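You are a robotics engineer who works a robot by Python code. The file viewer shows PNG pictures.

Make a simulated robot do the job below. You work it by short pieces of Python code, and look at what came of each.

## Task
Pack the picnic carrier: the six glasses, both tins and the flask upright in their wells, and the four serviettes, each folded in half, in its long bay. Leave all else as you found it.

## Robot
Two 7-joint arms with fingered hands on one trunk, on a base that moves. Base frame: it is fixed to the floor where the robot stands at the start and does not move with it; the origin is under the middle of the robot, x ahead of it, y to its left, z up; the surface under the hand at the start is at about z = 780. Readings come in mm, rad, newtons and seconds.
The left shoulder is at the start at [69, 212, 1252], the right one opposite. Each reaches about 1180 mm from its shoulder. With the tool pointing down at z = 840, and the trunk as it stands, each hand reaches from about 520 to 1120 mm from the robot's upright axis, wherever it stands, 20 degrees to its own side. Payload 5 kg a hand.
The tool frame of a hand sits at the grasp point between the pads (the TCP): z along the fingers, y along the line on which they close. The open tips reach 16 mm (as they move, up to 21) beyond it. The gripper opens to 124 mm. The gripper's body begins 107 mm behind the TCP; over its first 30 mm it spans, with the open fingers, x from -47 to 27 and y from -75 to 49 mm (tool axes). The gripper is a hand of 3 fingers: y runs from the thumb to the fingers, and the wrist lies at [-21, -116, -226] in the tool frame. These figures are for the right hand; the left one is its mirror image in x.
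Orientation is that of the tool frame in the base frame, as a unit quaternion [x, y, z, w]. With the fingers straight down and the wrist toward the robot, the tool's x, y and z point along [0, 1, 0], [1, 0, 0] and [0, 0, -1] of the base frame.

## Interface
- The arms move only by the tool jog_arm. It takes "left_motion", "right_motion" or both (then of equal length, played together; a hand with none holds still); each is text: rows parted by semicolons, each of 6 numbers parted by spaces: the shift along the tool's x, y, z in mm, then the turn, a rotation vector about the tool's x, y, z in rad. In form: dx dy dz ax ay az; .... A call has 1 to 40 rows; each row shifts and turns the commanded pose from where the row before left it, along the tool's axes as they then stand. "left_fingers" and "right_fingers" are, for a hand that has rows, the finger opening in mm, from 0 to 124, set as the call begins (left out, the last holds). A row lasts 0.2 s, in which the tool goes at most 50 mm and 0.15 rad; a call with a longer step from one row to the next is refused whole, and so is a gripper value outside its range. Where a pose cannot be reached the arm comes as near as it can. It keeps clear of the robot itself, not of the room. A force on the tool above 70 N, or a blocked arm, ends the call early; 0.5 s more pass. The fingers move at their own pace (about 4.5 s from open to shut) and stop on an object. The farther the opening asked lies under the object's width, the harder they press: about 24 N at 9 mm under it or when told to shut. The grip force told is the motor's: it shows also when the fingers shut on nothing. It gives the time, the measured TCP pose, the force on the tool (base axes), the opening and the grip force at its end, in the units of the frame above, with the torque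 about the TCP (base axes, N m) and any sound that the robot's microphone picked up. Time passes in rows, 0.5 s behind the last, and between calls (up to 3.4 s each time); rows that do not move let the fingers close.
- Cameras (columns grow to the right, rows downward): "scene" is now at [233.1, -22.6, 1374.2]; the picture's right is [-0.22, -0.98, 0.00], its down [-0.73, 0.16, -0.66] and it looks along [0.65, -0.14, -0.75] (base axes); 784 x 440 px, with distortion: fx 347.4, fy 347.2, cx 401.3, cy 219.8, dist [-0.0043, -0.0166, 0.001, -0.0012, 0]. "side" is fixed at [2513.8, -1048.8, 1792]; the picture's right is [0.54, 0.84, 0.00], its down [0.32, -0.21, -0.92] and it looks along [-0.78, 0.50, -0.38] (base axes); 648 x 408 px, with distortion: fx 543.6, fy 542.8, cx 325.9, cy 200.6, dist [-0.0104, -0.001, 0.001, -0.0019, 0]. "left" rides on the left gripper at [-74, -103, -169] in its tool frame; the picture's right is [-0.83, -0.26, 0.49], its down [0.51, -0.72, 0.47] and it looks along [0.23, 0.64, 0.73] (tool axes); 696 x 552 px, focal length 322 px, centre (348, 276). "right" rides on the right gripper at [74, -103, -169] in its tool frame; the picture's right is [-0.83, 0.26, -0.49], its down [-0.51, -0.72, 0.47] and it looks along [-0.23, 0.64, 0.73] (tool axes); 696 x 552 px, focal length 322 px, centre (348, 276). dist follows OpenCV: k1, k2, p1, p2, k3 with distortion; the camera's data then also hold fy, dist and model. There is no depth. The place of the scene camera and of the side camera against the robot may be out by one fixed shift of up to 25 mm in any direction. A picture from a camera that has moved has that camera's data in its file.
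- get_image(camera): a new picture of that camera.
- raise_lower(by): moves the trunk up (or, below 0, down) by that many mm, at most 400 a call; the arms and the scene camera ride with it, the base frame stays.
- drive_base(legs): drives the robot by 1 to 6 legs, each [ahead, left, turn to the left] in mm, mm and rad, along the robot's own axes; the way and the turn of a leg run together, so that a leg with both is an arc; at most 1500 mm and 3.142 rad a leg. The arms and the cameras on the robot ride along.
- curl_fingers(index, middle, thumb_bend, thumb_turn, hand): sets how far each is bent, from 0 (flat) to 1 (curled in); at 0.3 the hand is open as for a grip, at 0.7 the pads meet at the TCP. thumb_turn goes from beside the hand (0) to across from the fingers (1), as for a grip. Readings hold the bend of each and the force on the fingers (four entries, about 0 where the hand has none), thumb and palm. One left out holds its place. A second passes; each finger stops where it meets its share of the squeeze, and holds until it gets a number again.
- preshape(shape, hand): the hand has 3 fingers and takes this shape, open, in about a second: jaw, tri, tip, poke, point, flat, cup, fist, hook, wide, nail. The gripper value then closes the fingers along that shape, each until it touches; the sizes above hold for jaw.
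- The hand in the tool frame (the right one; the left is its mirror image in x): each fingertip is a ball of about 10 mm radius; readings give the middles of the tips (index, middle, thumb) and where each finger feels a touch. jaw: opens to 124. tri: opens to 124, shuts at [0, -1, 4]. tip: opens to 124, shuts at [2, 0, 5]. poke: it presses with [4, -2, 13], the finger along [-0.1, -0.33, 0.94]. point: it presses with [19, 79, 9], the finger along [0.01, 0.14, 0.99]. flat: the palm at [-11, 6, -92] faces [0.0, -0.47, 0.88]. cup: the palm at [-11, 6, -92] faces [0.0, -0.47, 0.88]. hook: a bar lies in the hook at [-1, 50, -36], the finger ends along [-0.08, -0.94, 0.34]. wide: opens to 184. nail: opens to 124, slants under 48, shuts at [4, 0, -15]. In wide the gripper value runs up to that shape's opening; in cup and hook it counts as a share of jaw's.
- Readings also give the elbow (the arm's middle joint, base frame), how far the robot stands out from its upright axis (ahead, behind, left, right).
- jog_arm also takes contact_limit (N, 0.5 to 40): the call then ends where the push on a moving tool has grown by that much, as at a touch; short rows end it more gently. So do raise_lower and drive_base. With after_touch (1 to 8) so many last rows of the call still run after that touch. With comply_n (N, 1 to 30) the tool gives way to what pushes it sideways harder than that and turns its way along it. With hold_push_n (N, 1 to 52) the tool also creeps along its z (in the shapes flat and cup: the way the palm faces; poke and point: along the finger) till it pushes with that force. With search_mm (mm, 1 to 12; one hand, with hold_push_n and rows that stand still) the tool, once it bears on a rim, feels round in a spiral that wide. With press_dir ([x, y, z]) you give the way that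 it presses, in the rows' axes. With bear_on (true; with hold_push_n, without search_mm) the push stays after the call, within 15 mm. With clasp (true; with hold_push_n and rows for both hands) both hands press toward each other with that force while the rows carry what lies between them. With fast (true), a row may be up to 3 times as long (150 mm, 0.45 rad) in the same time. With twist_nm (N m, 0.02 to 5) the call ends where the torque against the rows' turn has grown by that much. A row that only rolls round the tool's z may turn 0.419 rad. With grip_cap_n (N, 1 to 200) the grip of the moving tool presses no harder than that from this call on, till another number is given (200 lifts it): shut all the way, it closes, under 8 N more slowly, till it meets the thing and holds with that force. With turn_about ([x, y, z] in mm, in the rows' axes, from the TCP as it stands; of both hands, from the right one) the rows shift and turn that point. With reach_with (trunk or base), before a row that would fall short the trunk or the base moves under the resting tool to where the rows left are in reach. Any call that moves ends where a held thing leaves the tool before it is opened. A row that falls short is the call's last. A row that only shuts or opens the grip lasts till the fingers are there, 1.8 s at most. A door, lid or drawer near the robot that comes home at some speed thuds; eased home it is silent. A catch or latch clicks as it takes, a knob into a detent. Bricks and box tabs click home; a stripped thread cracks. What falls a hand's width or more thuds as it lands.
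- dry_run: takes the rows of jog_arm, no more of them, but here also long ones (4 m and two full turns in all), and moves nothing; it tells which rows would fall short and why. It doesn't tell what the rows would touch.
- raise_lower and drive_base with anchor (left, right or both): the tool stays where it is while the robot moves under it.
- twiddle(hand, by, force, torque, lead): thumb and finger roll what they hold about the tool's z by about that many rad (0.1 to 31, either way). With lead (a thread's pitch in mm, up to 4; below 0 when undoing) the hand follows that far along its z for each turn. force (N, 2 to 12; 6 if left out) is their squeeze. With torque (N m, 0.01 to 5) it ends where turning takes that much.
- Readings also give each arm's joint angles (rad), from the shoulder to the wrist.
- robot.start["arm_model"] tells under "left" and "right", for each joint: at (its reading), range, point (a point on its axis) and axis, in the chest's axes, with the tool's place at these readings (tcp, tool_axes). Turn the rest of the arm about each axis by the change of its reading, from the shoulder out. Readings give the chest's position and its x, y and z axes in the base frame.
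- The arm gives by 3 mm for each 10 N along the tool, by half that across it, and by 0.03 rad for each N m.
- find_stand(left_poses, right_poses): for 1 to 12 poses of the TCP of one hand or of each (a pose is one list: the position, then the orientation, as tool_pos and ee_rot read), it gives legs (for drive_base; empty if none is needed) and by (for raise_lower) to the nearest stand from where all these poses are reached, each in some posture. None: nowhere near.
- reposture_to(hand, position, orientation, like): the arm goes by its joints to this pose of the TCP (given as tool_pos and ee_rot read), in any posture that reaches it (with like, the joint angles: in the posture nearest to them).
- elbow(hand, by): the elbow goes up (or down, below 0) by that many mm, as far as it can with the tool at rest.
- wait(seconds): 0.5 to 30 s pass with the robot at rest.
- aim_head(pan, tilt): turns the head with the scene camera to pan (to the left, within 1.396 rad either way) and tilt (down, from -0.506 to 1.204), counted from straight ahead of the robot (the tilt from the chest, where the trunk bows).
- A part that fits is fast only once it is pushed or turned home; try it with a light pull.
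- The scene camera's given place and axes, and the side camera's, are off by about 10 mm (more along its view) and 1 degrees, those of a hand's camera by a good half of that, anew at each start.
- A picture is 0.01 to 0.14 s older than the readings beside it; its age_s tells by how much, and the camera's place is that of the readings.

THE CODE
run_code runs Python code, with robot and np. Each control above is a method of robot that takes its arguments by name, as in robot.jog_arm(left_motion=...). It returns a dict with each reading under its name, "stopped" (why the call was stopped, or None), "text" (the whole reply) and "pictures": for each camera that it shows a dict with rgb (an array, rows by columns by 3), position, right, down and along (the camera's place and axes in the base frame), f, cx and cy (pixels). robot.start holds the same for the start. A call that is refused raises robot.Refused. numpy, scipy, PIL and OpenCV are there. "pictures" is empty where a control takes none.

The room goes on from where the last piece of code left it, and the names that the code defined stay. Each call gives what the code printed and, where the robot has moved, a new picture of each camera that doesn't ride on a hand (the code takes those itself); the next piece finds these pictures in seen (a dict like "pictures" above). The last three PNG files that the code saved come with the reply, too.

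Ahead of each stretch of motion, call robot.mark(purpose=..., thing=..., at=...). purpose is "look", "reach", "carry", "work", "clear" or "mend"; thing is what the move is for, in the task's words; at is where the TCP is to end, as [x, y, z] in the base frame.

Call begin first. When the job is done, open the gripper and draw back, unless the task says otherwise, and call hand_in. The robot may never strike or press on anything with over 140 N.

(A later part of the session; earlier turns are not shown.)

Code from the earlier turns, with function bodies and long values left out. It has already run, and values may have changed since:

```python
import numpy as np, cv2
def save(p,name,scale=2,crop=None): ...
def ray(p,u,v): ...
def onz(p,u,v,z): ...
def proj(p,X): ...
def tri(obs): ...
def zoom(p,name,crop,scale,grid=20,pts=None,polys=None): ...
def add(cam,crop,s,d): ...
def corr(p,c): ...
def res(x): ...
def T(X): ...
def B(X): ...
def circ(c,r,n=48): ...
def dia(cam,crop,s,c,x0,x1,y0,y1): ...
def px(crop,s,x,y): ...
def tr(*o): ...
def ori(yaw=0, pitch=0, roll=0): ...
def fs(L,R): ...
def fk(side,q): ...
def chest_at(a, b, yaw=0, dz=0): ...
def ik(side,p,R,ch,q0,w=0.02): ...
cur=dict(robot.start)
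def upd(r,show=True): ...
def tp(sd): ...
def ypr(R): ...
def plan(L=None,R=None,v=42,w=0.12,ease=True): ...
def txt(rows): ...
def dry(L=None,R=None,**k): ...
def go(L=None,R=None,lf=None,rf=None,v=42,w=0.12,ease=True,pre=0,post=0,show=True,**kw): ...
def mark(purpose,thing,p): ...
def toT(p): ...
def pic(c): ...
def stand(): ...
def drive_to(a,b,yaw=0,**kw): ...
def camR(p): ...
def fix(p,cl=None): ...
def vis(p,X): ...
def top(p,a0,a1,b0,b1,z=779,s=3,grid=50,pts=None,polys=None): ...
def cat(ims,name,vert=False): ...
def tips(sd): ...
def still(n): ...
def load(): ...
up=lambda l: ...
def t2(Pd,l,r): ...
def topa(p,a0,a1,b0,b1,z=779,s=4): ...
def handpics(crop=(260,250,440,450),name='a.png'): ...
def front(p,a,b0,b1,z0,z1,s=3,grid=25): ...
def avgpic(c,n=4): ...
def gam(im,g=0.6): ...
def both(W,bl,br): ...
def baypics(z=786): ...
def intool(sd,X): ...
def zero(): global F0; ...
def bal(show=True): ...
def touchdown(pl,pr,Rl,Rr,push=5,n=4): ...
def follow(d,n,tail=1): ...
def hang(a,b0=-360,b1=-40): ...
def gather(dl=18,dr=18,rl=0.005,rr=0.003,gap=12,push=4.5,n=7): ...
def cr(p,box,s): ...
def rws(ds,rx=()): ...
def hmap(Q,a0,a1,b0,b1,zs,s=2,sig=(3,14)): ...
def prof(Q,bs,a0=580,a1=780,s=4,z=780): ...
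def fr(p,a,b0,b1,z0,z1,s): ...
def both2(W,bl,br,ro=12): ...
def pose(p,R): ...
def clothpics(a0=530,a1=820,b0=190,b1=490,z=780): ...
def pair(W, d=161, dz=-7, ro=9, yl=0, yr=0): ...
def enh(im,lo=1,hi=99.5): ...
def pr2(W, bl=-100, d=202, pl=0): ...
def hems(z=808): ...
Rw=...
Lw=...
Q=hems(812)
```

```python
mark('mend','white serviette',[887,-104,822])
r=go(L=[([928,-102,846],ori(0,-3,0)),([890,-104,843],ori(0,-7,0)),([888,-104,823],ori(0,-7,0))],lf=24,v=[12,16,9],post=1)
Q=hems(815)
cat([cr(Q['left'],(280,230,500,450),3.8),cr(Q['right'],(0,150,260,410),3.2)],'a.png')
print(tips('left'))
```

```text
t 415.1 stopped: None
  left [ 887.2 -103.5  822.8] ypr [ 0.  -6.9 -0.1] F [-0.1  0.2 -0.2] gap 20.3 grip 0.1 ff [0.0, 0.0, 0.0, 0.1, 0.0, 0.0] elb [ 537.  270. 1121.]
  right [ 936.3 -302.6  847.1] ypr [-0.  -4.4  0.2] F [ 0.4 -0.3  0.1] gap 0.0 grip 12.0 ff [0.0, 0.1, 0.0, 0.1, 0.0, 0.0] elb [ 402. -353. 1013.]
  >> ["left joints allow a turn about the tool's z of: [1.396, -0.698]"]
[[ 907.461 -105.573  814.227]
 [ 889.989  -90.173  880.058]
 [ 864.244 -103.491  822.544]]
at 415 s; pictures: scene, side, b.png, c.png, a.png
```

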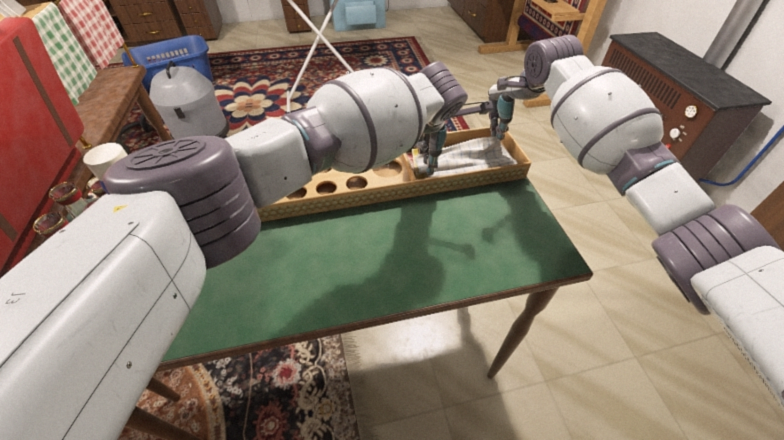

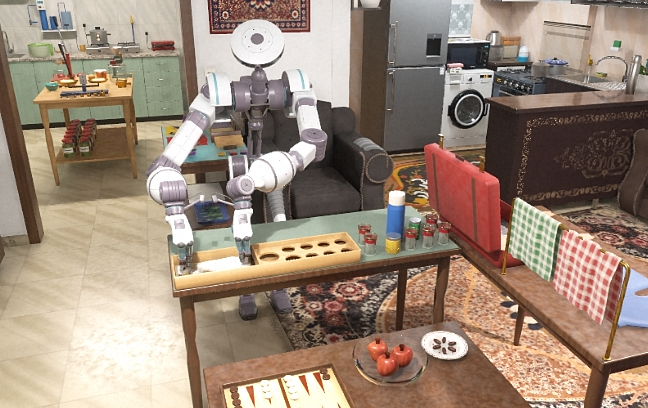

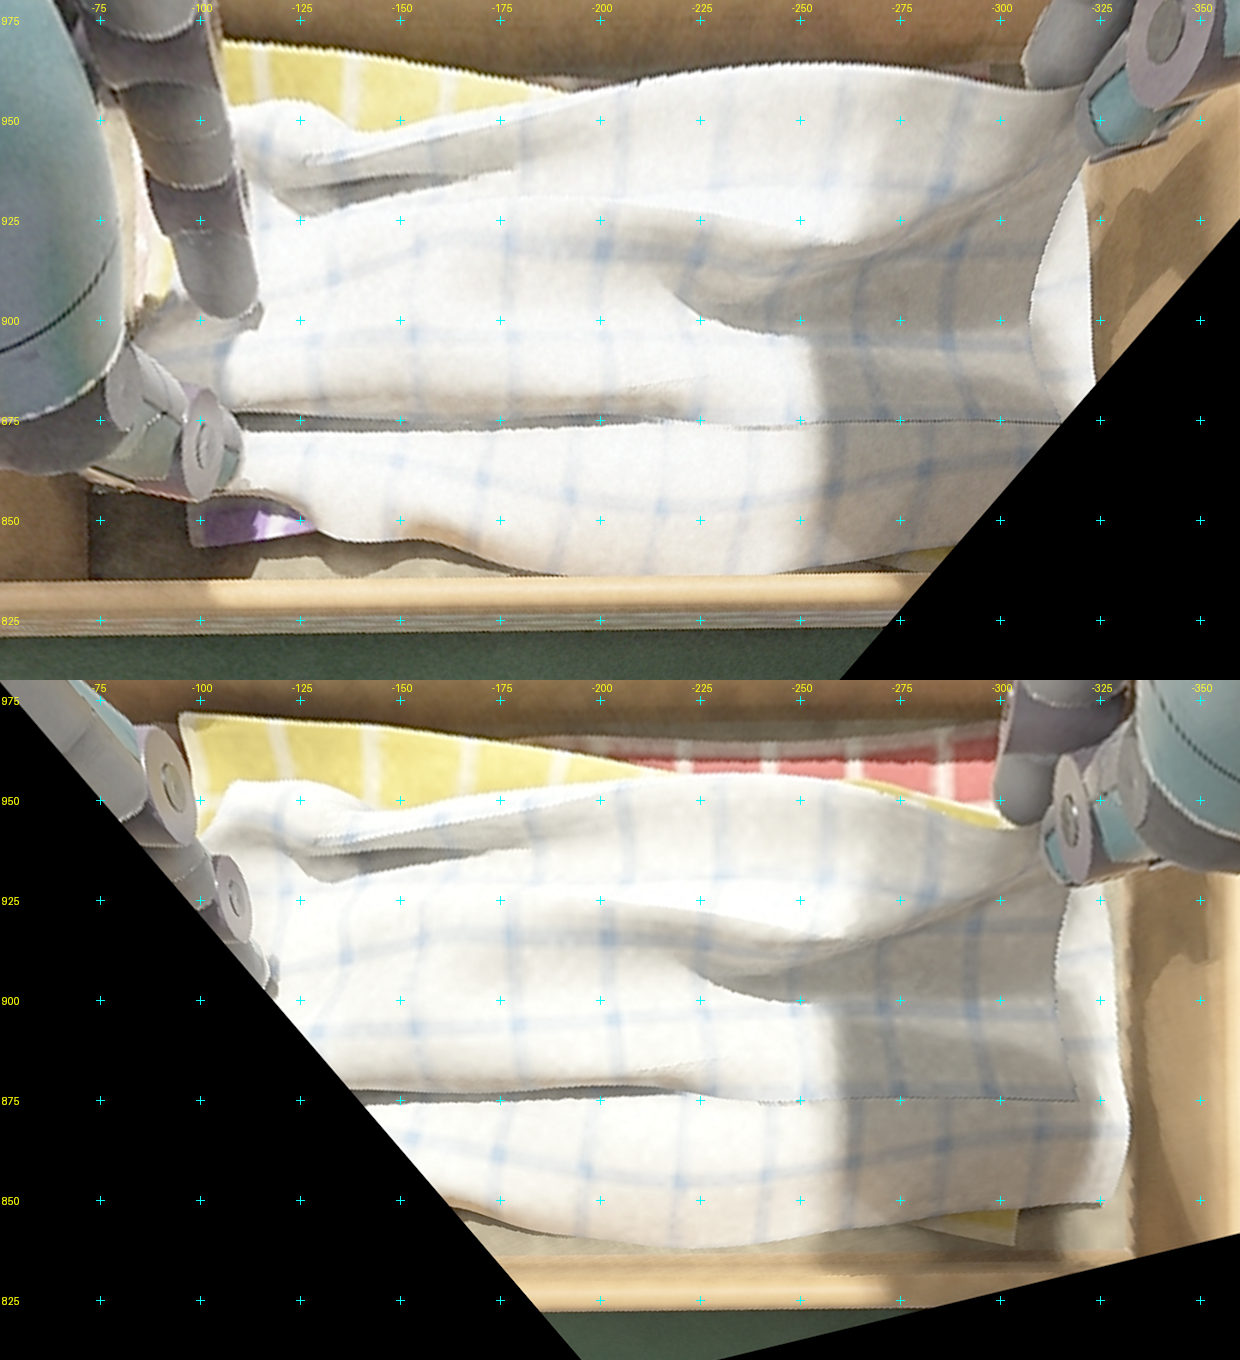

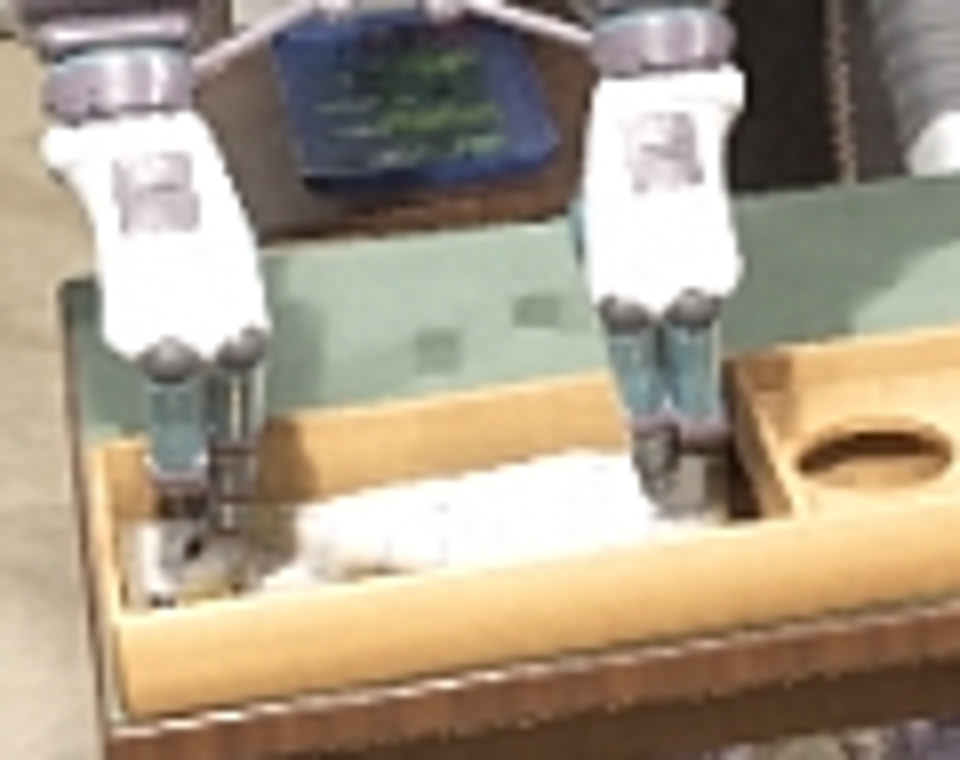

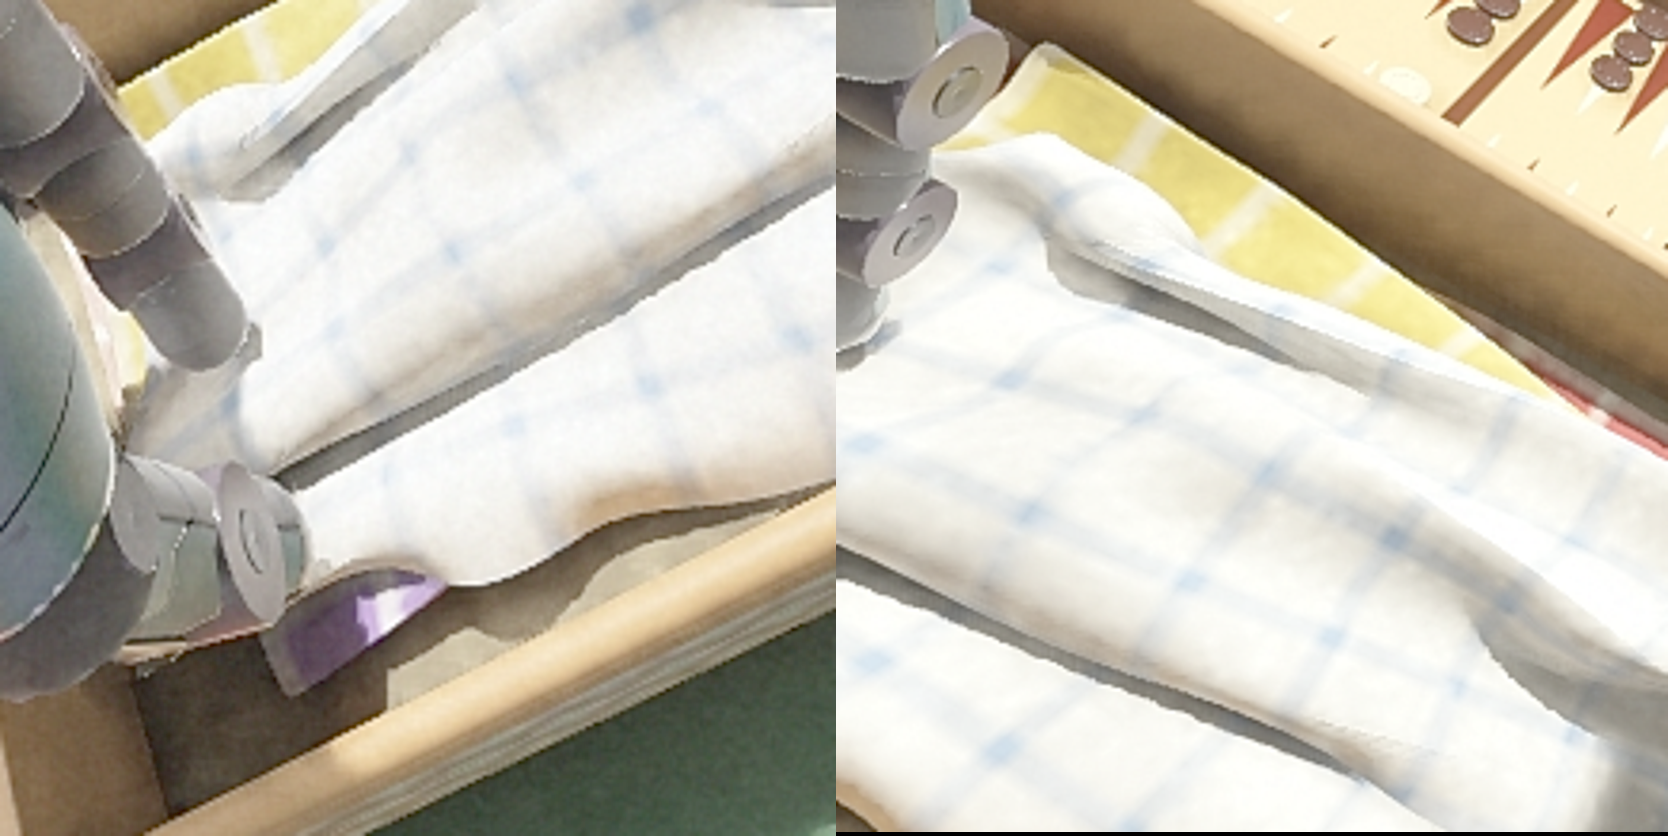

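```python
mark('mend','white serviette',[884,-104,860])
go(L=[([887,-104,818.5],ori(0,-3,0))],v=5,show=False)
r=upd(robot.jog_arm(left_motion=still(5),left_fingers=0,grip_cap_n=12))
r=go(L=[([887,-104,828],ori(0,-3,0)),([886,-108,862],ori(0,0,0))],v=[5,12])
print(cur['left_fingertips'])
Q=hems(815)
```

```text
t 418.2 stopped: None
  left [ 887.5 -103.9  818.9] ypr [ 0.1 -3.2 -0. ] F [-0.2  0.1  0.1] gap 0.0 grip 12.0 ff [0.0, 0.1, 0.0, 0.1, 0.1, 0.1] elb [ 537.  278. 1116.]
  right [ 936.5 -302.5  847.4] ypr [-0.  -4.4  0.2] F [ 0.2 -0.1  0. ] gap 0.0 grip 11.7 ff [0.1, 0.1, 0.1, 0.1, 0.0, 0.1] elb [ 402. -353. 1013.]
  >> ['left_mean force: [-0.04, 0.13, 0.11]', 'right_mean force: [0.29, -0.38, 0.03]', "left joints allow a turn about the tool's z of: [1.571, -0.873]"]
t 419.9 stopped: None
  left [ 886.1 -108.1  862.6] ypr [-0.3  0.1 -0.1] F [-0.1  0.2 -0.4] gap 0.0 grip 12.2 ff [0.0, 0.0, 0.1, 0.1, 0.0, 0.0] elb [ 543.  292. 1136.]
  right [ 936.5 -302.4  847.4] ypr [-0.  -4.4  0.2] F [ 0.3 -0.2  0. ] gap 0.0 grip 11.4 ff [0.0, 0.0, 0.0, 0.1, 0.1, 0.0] elb [ 402. -353. 1013.]
  >> ["left joints allow a turn about the tool's z of: [1.571, -0.873]"]
[[-3.8, 7.9, 6.8], [12.0, -3.7, -71.6], [-0.5, -11.5, 4.5]]
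at 420 s; pictures: scene, side, a.png, b.png, c.png
```

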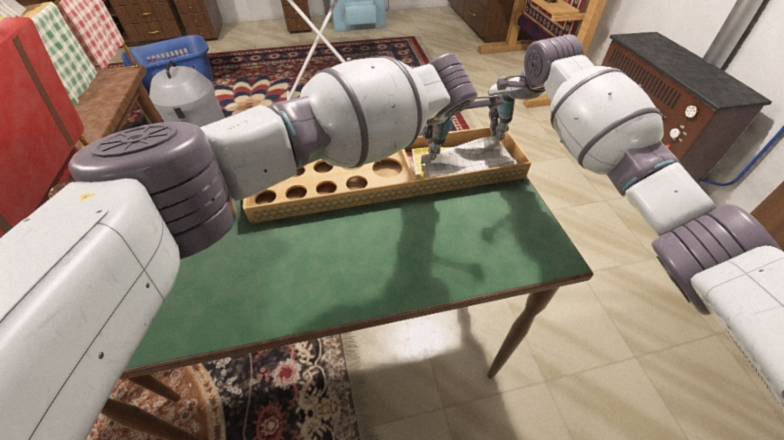

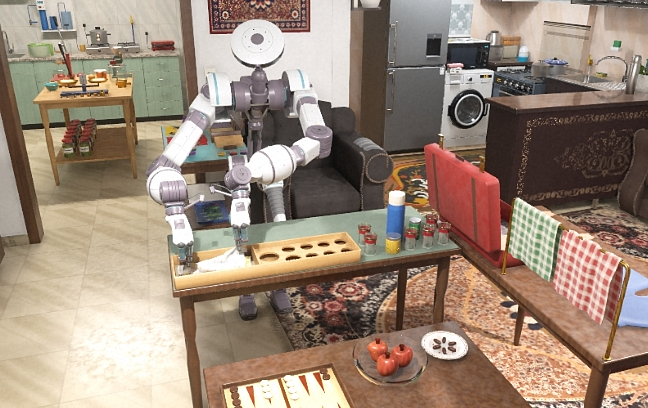

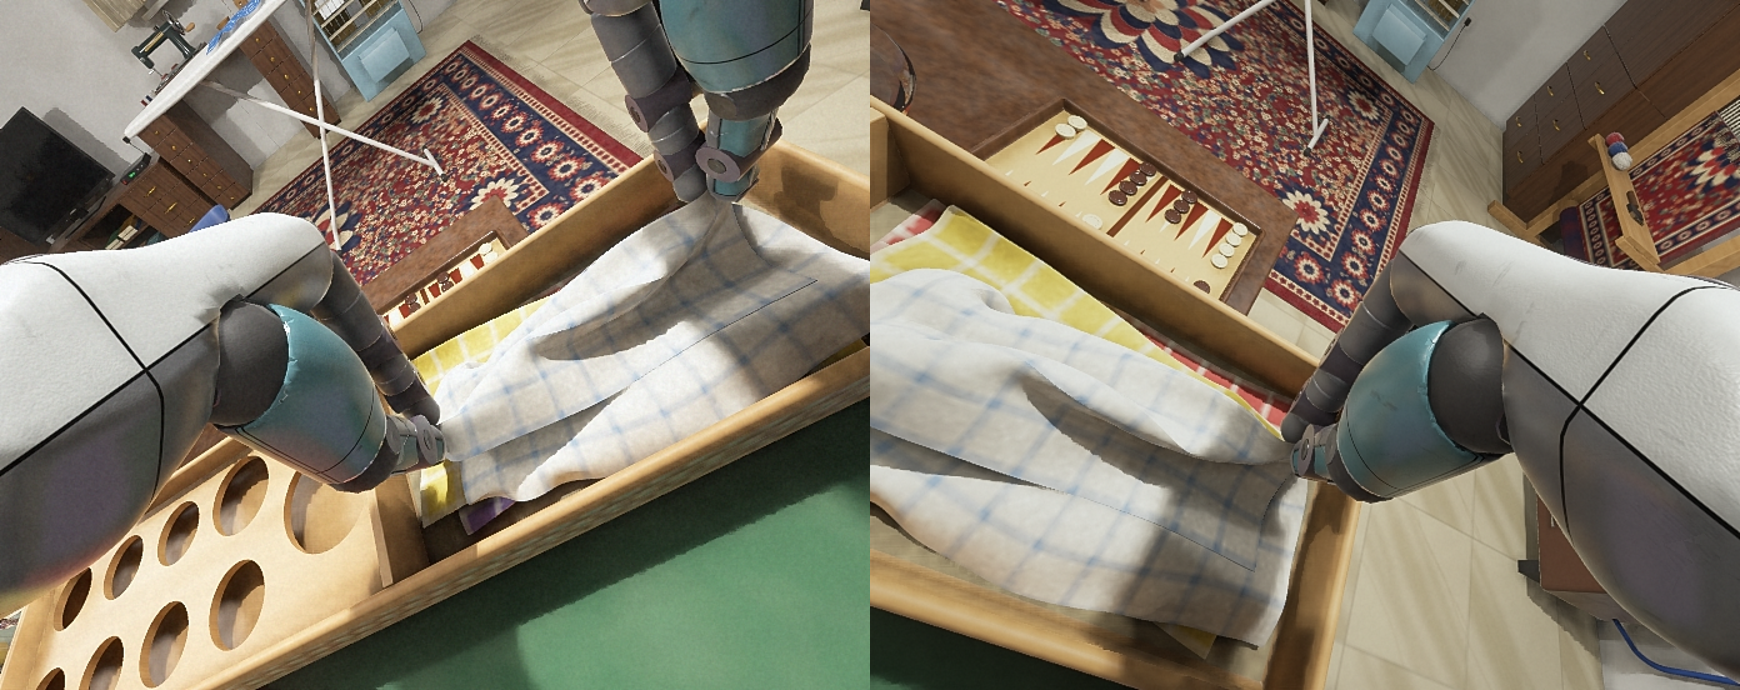

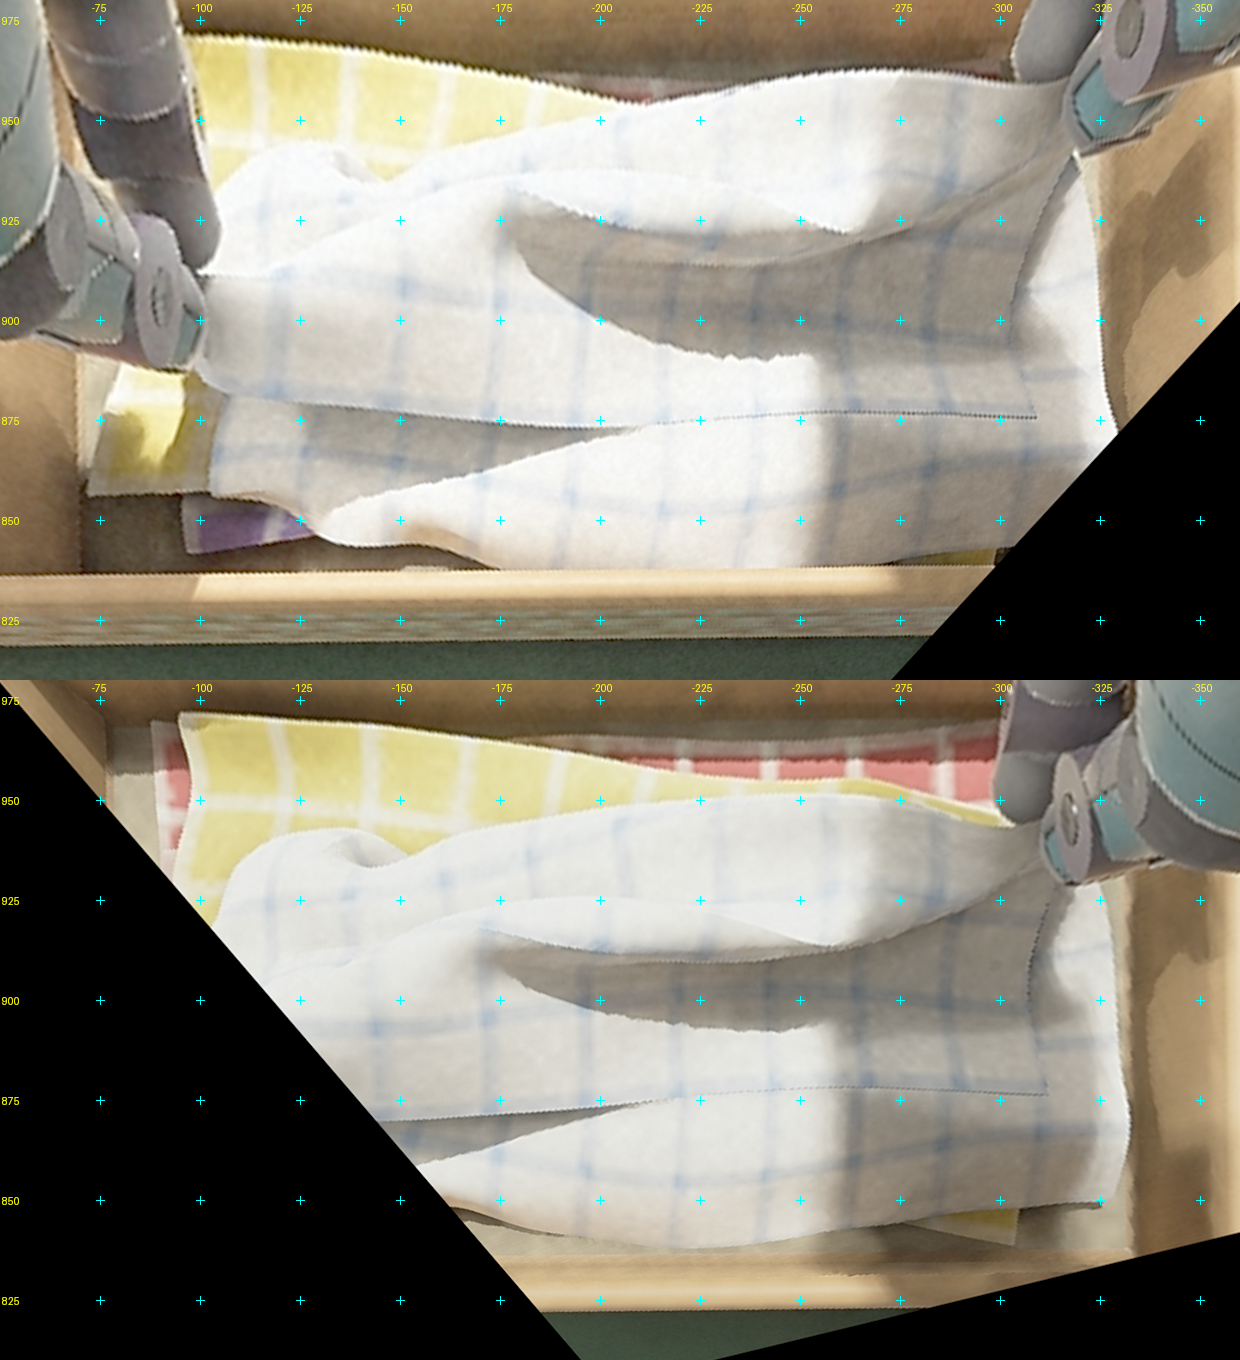

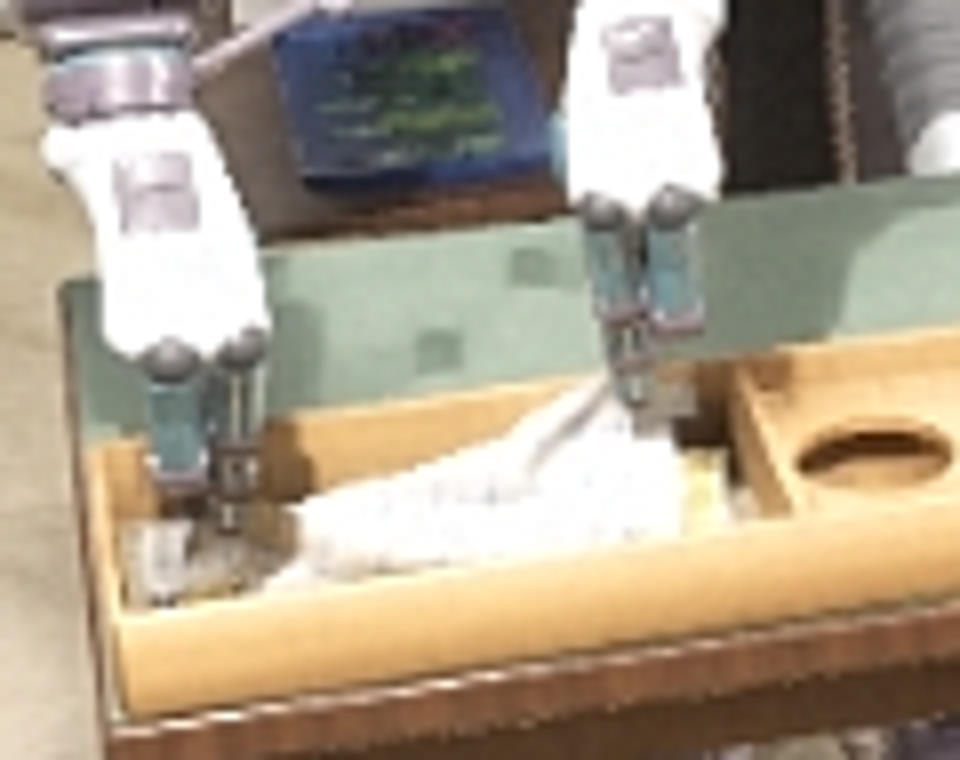

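```python
mark('mend','white serviette',[735,-60,1140])
Rw=[([934,-305,880],ori(0,-2,3)),([880,-345,930],ori(0,0,15)),([790,-380,950],ori(0,0,30)),([735,-330,950],ori(0,0,42)),([730,-260,945],ori(0,0,48))]
Lw=[([887,-110,875],ori()),([890,-125,940],ori()),([890,-140,1060],ori()),([850,-110,1150],ori()),([735,-60,1140],ori())]
d=dry(L=Lw,R=Rw)
if 'every row' in d['text']:
    r=go(L=Lw,R=Rw,rf=30,pre=3,v=[16,28,34,34,26])
    robot.wait(seconds=1.0)
    sd_=avgpic('side',3); sc_=avgpic('scene',3)
    cat([front(fix(sd_),735,-260,90,790,1170,2.2),gam(front(fix(sc_),735,-260,90,790,1170,2.2))],'b.png')
    Q=handpics(crop=None)
```

```text
13 rows: every row is in reach
left fingertips at the last pose, as now bent (base frame): [[699.0, -257.0, 1134.0], [693.0, -239.0, 1211.0], [682.0, -249.0, 1136.0]]
right fingertips at the last pose, as now bent (base frame): [[641.0, -437.0, 945.0], [616.0, -500.0, 983.0], [628.0, -443.0, 938.0]]
t 425.9 stopped: None
  left [ 735.1  -59.7 1139.3] ypr [ 0.1  0.1 -0.1] F [-0.1  0.3  0.3] gap 0.0 grip 11.8 ff [0.0, 0.1, 0.1, 0.1, 0.0, 0.0] elb [ 551.  396. 1314.]
  right [ 729.5 -258.9  945. ] ypr [-0.1  0.2 47.7] F [-0.4  1.1 -0.7] gap 29.2 grip 0.0 ff [0.0, 0.1, 0.0, 0.1, 0.0, 0.0] elb [ 197. -425.  928.]
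  >> ["left joints allow a turn about the tool's z of: [3.84, -2.269]", "right joints allow a turn about the tool's z of: [2.967, -2.793]"]
at 430 s; pictures: scene, side, b.png, a.png
```

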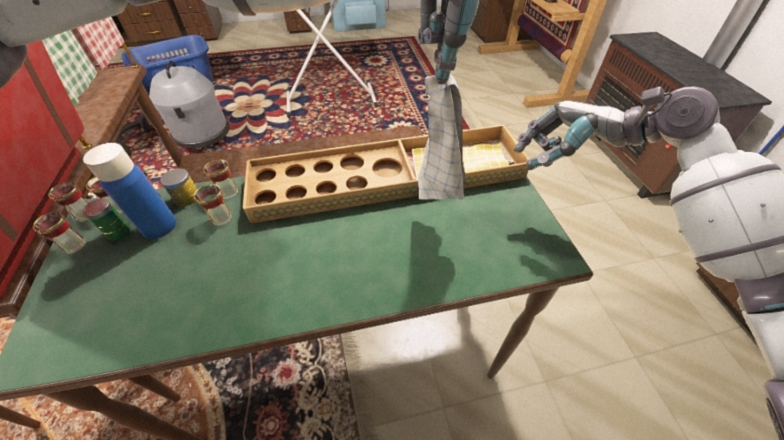

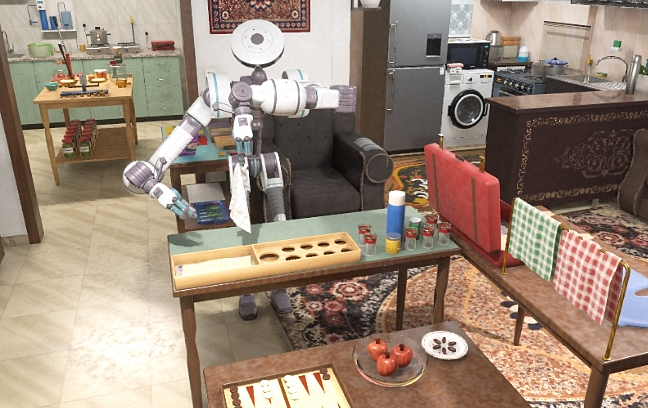

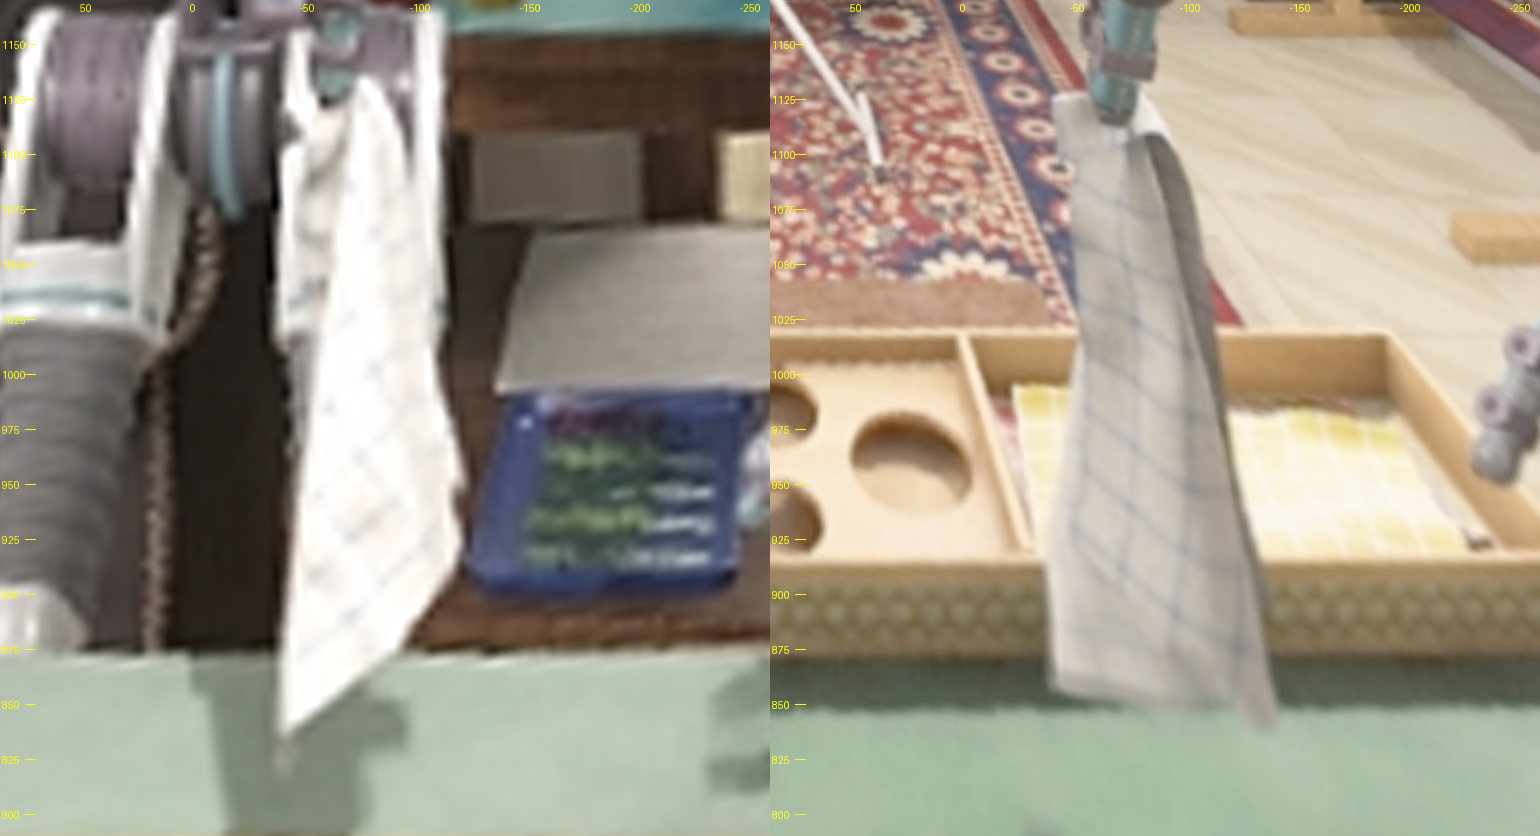

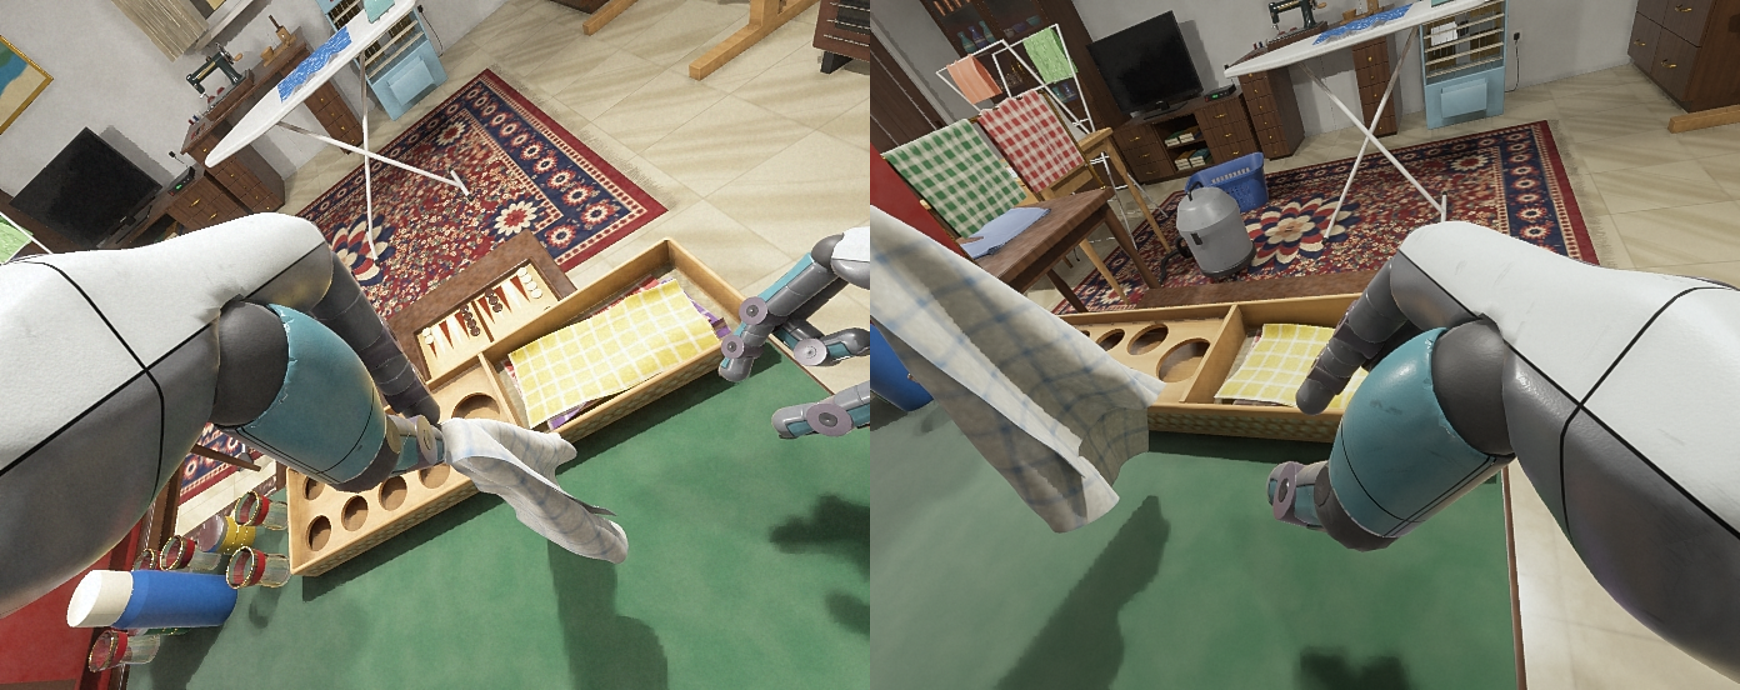

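```python
Q={c:avgpic(c,3) for c in ['left','right']}; sd_=avgpic('side',5); sc_=avgpic('scene',4)
zoom(Q['left'],'a.png',(330,310,530,470),7,grid=20)
zoom(Q['right'],'b.png',(0,160,260,440),5,grid=20)
cat([cr(sc_,(400,50,490,210),6),cr(sd_,(215,135,270,240),9)],'c.png')
```

```text
at 436 s; pictures: a.png, b.png, c.png
```

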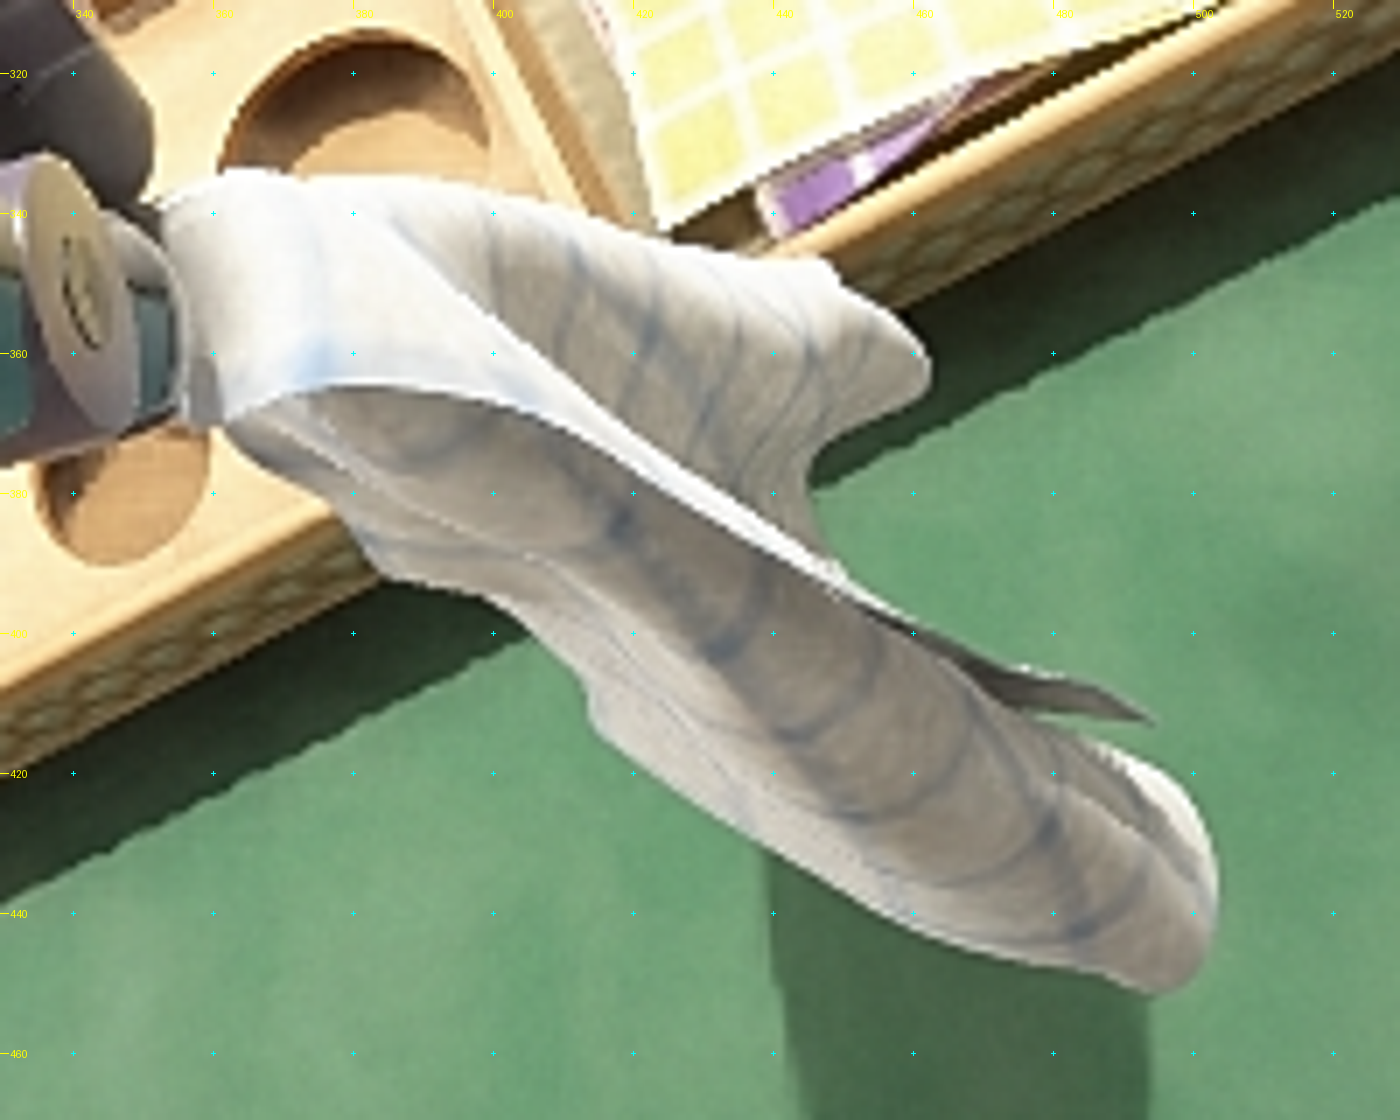

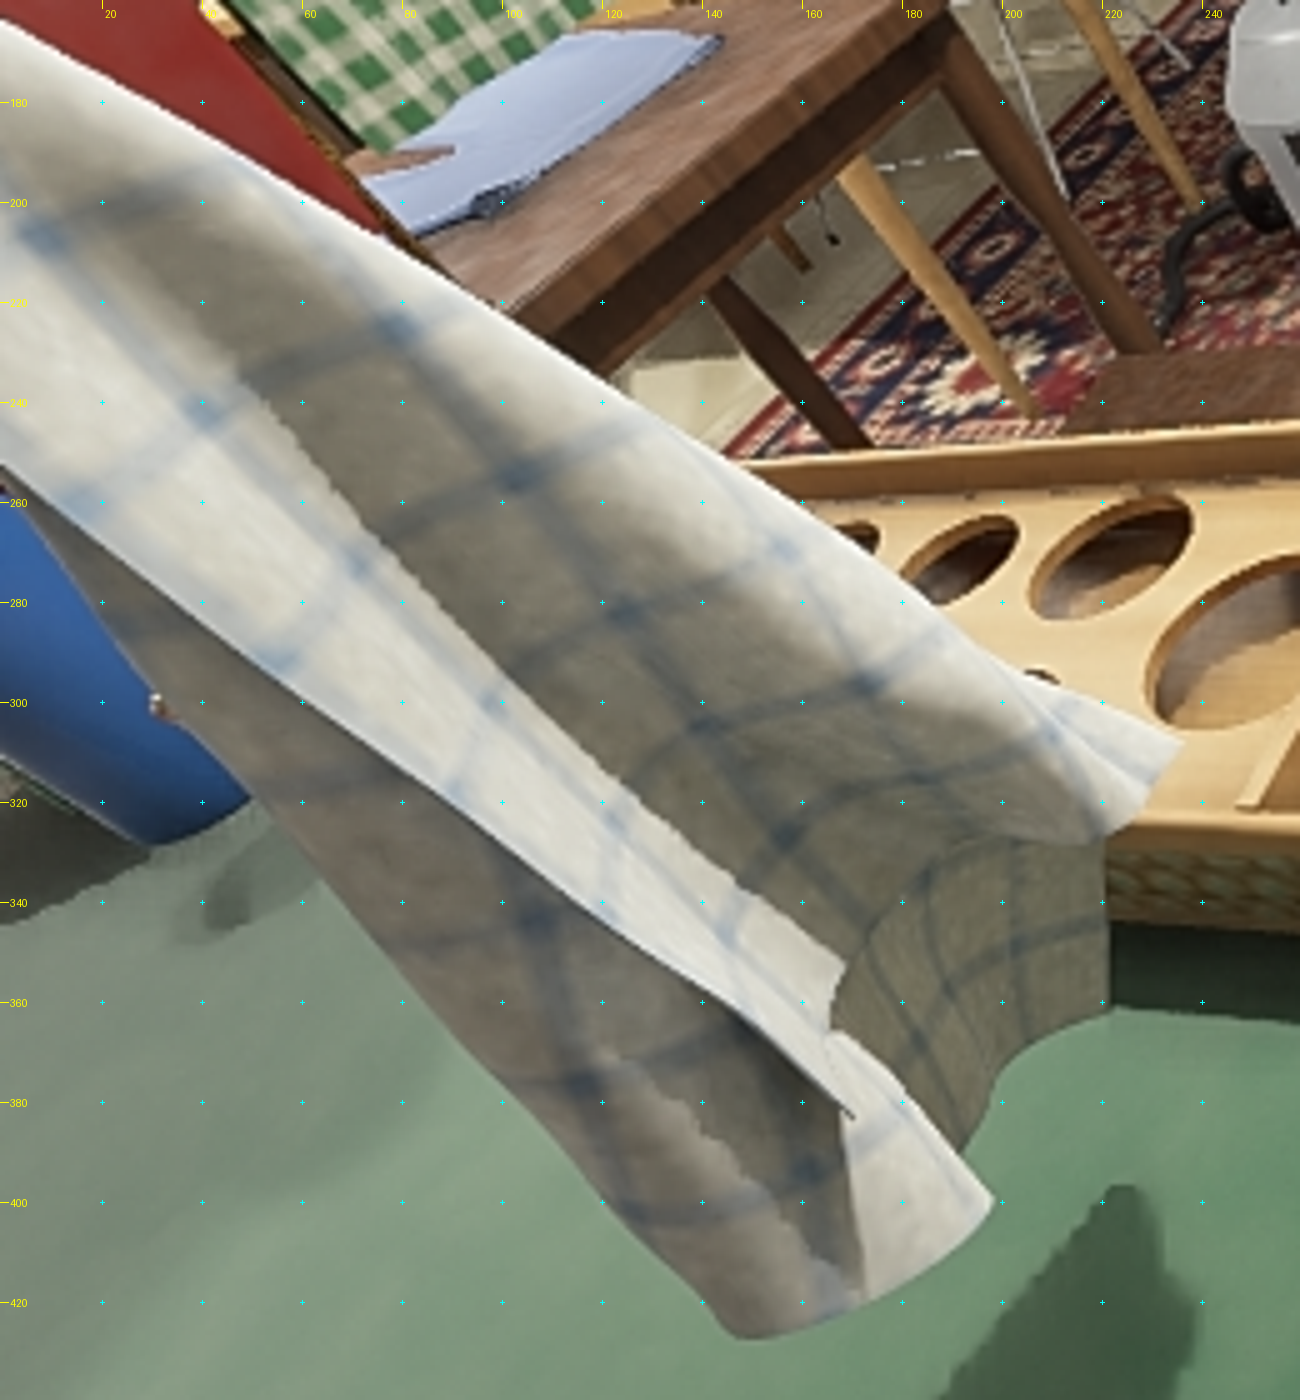

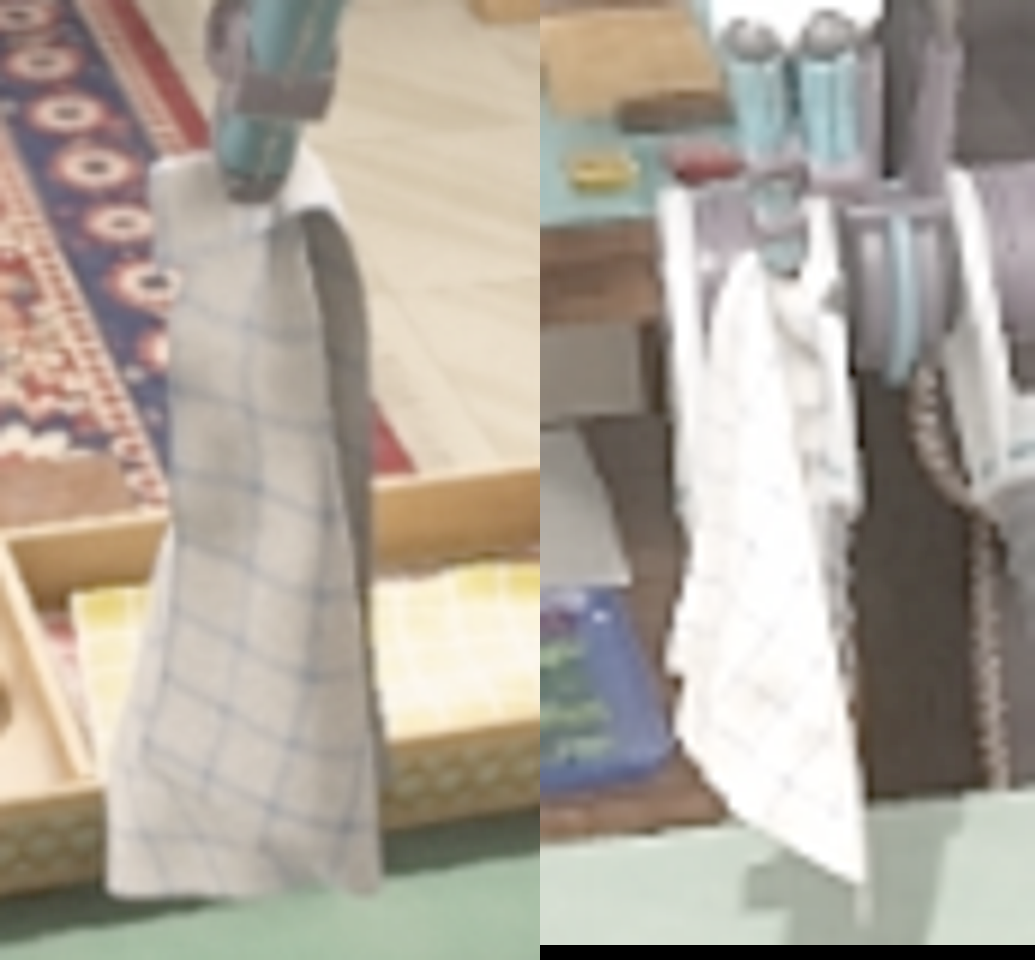

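```python
L_,R_=fix(Q['left']),fix(Q['right'])
print('corner',tri([(L_,494.5,412.5),(R_,170.5,383)]))
print('flute bottom',tri([(L_,495,451),(R_,150,427)]))
print('flute right',tri([(L_,503,435),(R_,198,400)]))
print('cams',L_['position'],R_['position'])
# hem edge: intersect right-cam hem pixels with the left-cam hem curve
hemL=np.array([(376,364.5),(400,367),(410,371),(420,378),(440,389),(455,397),(470,403),(480,406),(487,408),(494.5,412.5)])
tt=np.linspace(0,len(hemL)-1,200); hl=np.stack([np.interp(tt,np.arange(len(hemL)),hemL[:,i]) for i in range(2)],1)
for uv in [(12,262),(55,292),(91,317),(122,343),(148,362),(162,375)]:
    res=[tri([(L_,*h),(R_,*uv)]) for h in hl]; e=[np.abs(np.array(x[1])).sum() for x in res]; i=int(np.argmin(e)); print(uv,res[i][0].round(),hl[i].round(),round(e[i],1))
for uv in [(165,365),(168,353),(146,345),(122,323),(98,299)]:
    o,d=ray(R_,*uv); print(uv,[ (o+d*(z-o[2])/d[2]).round() for z in (950,930,910)], [proj(L_,(o+d*(z-o[2])/d[2])[None])[0].round() for z in (950,930,910)])
```

```text
corner (array([ 699.08 , -114.888,  930.658]), [array([0.7, 1.7]), array([ 1.2, -2.1])])
flute bottom (array([671.572, -94.894, 907.349]), [array([0.9, 1.8]), array([ 1.3, -2.2])])
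flute right (array([ 692.971, -110.386,  892.469]), [array([-2.9, -7.7]), array([-5.5,  8.8])])
cams [ 626.969 -135.482 1307.943] [ 630.054 -336.698 1113.352]
(12, 262) [ 705.  -96. 1053.] [442. 390.] 0.2
(55, 292) [ 705.  -98. 1028.] [453. 396.] 0.3
(91, 317) [ 705. -101. 1003.] [463. 400.] 0.3
(122, 343) [ 701. -109.  979.] [479. 406.] 0.1
(148, 362) [ 700. -113.  957.] [489. 409.] 0.2
(162, 375) [ 698. -116.  942.] [494. 412.] 0.7
(165, 365) [array([ 702., -122.,  950.]), array([711., -96., 930.]), array([720., -70., 910.])] [array([497., 404.]), array([472., 410.]), array([451., 415.])]
(168, 353) [array([ 712., -117.,  950.]), array([722., -90., 930.]), array([732., -63., 910.])] [array([487., 397.]), array([462., 403.]), array([441., 407.])]
(146, 345) [array([717., -88., 950.]), array([728., -58., 930.]), array([738., -28., 910.])] [array([458., 405.]), array([433., 410.]), array([412., 415.])]
(122, 323) [array([736., -38., 950.]), array([749.,  -2., 930.]), array([762.,  35., 910.])] [array([408., 407.]), array([383., 412.]), array([362., 417.])]
(98, 299) [array([764.,  28., 950.]), array([780.,  73., 930.]), array([796., 118., 910.])] [array([351., 408.]), array([327., 413.]), array([306., 417.])]
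at 436 s; pictures: none, as the robot has not moved
```

```python
mark('mend','white serviette',[705,-114,952])
r=go(R=[([712,-190,962],ori(0,0,60)),([705,-140,962],ori(0,0,64))],rf=21,v=[26,16],post=2)
Q={c:avgpic(c,2) for c in ['left','right']}
L_,R_=fix(Q['left']),fix(Q['right'])
tt_=tips('right')[[0,2]]
zoom(Q['left'],'a.png',(400,320,600,480),7,grid=20,pts=proj(L_,tt_))
zoom(Q['right'],'b.png',(200,240,420,440),6,grid=20,pts=proj(R_,np.vstack([tt_,[[699,-115,931],[700,-113,957],[701,-109,979]]])))
print(tt_)
```

```text
t 438.1 stopped: None
  left [ 735.2  -59.8 1139.3] ypr [ 0.1  0.1 -0.1] F [0.1 0.3 0. ] gap 0.0 grip 12.5 ff [0.1, 0.1, 0.0, 0.0, 0.0, 0.0] elb [ 551.  396. 1314.]
  right [ 704.5 -140.2  963.2] ypr [-0.1 -0.3 64. ] F [-0.5  1.1 -0.9] gap 22.2 grip 0.0 ff [0.1, 0.2, 0.1, 0.0, 0.0, 0.0] elb [ 180. -370.  875.]
  >> ['left_mean force: [0.11, 0.28, 0.12]', 'right_mean force: [-0.29, 1.4, -1.05]', "right joints allow a turn about the tool's z of: [2.793, -3.142]"]
[[ 724.037 -134.707  962.632]
 [ 682.646 -138.009  961.705]]
at 439 s; pictures: scene, side, a.png, b.png
```

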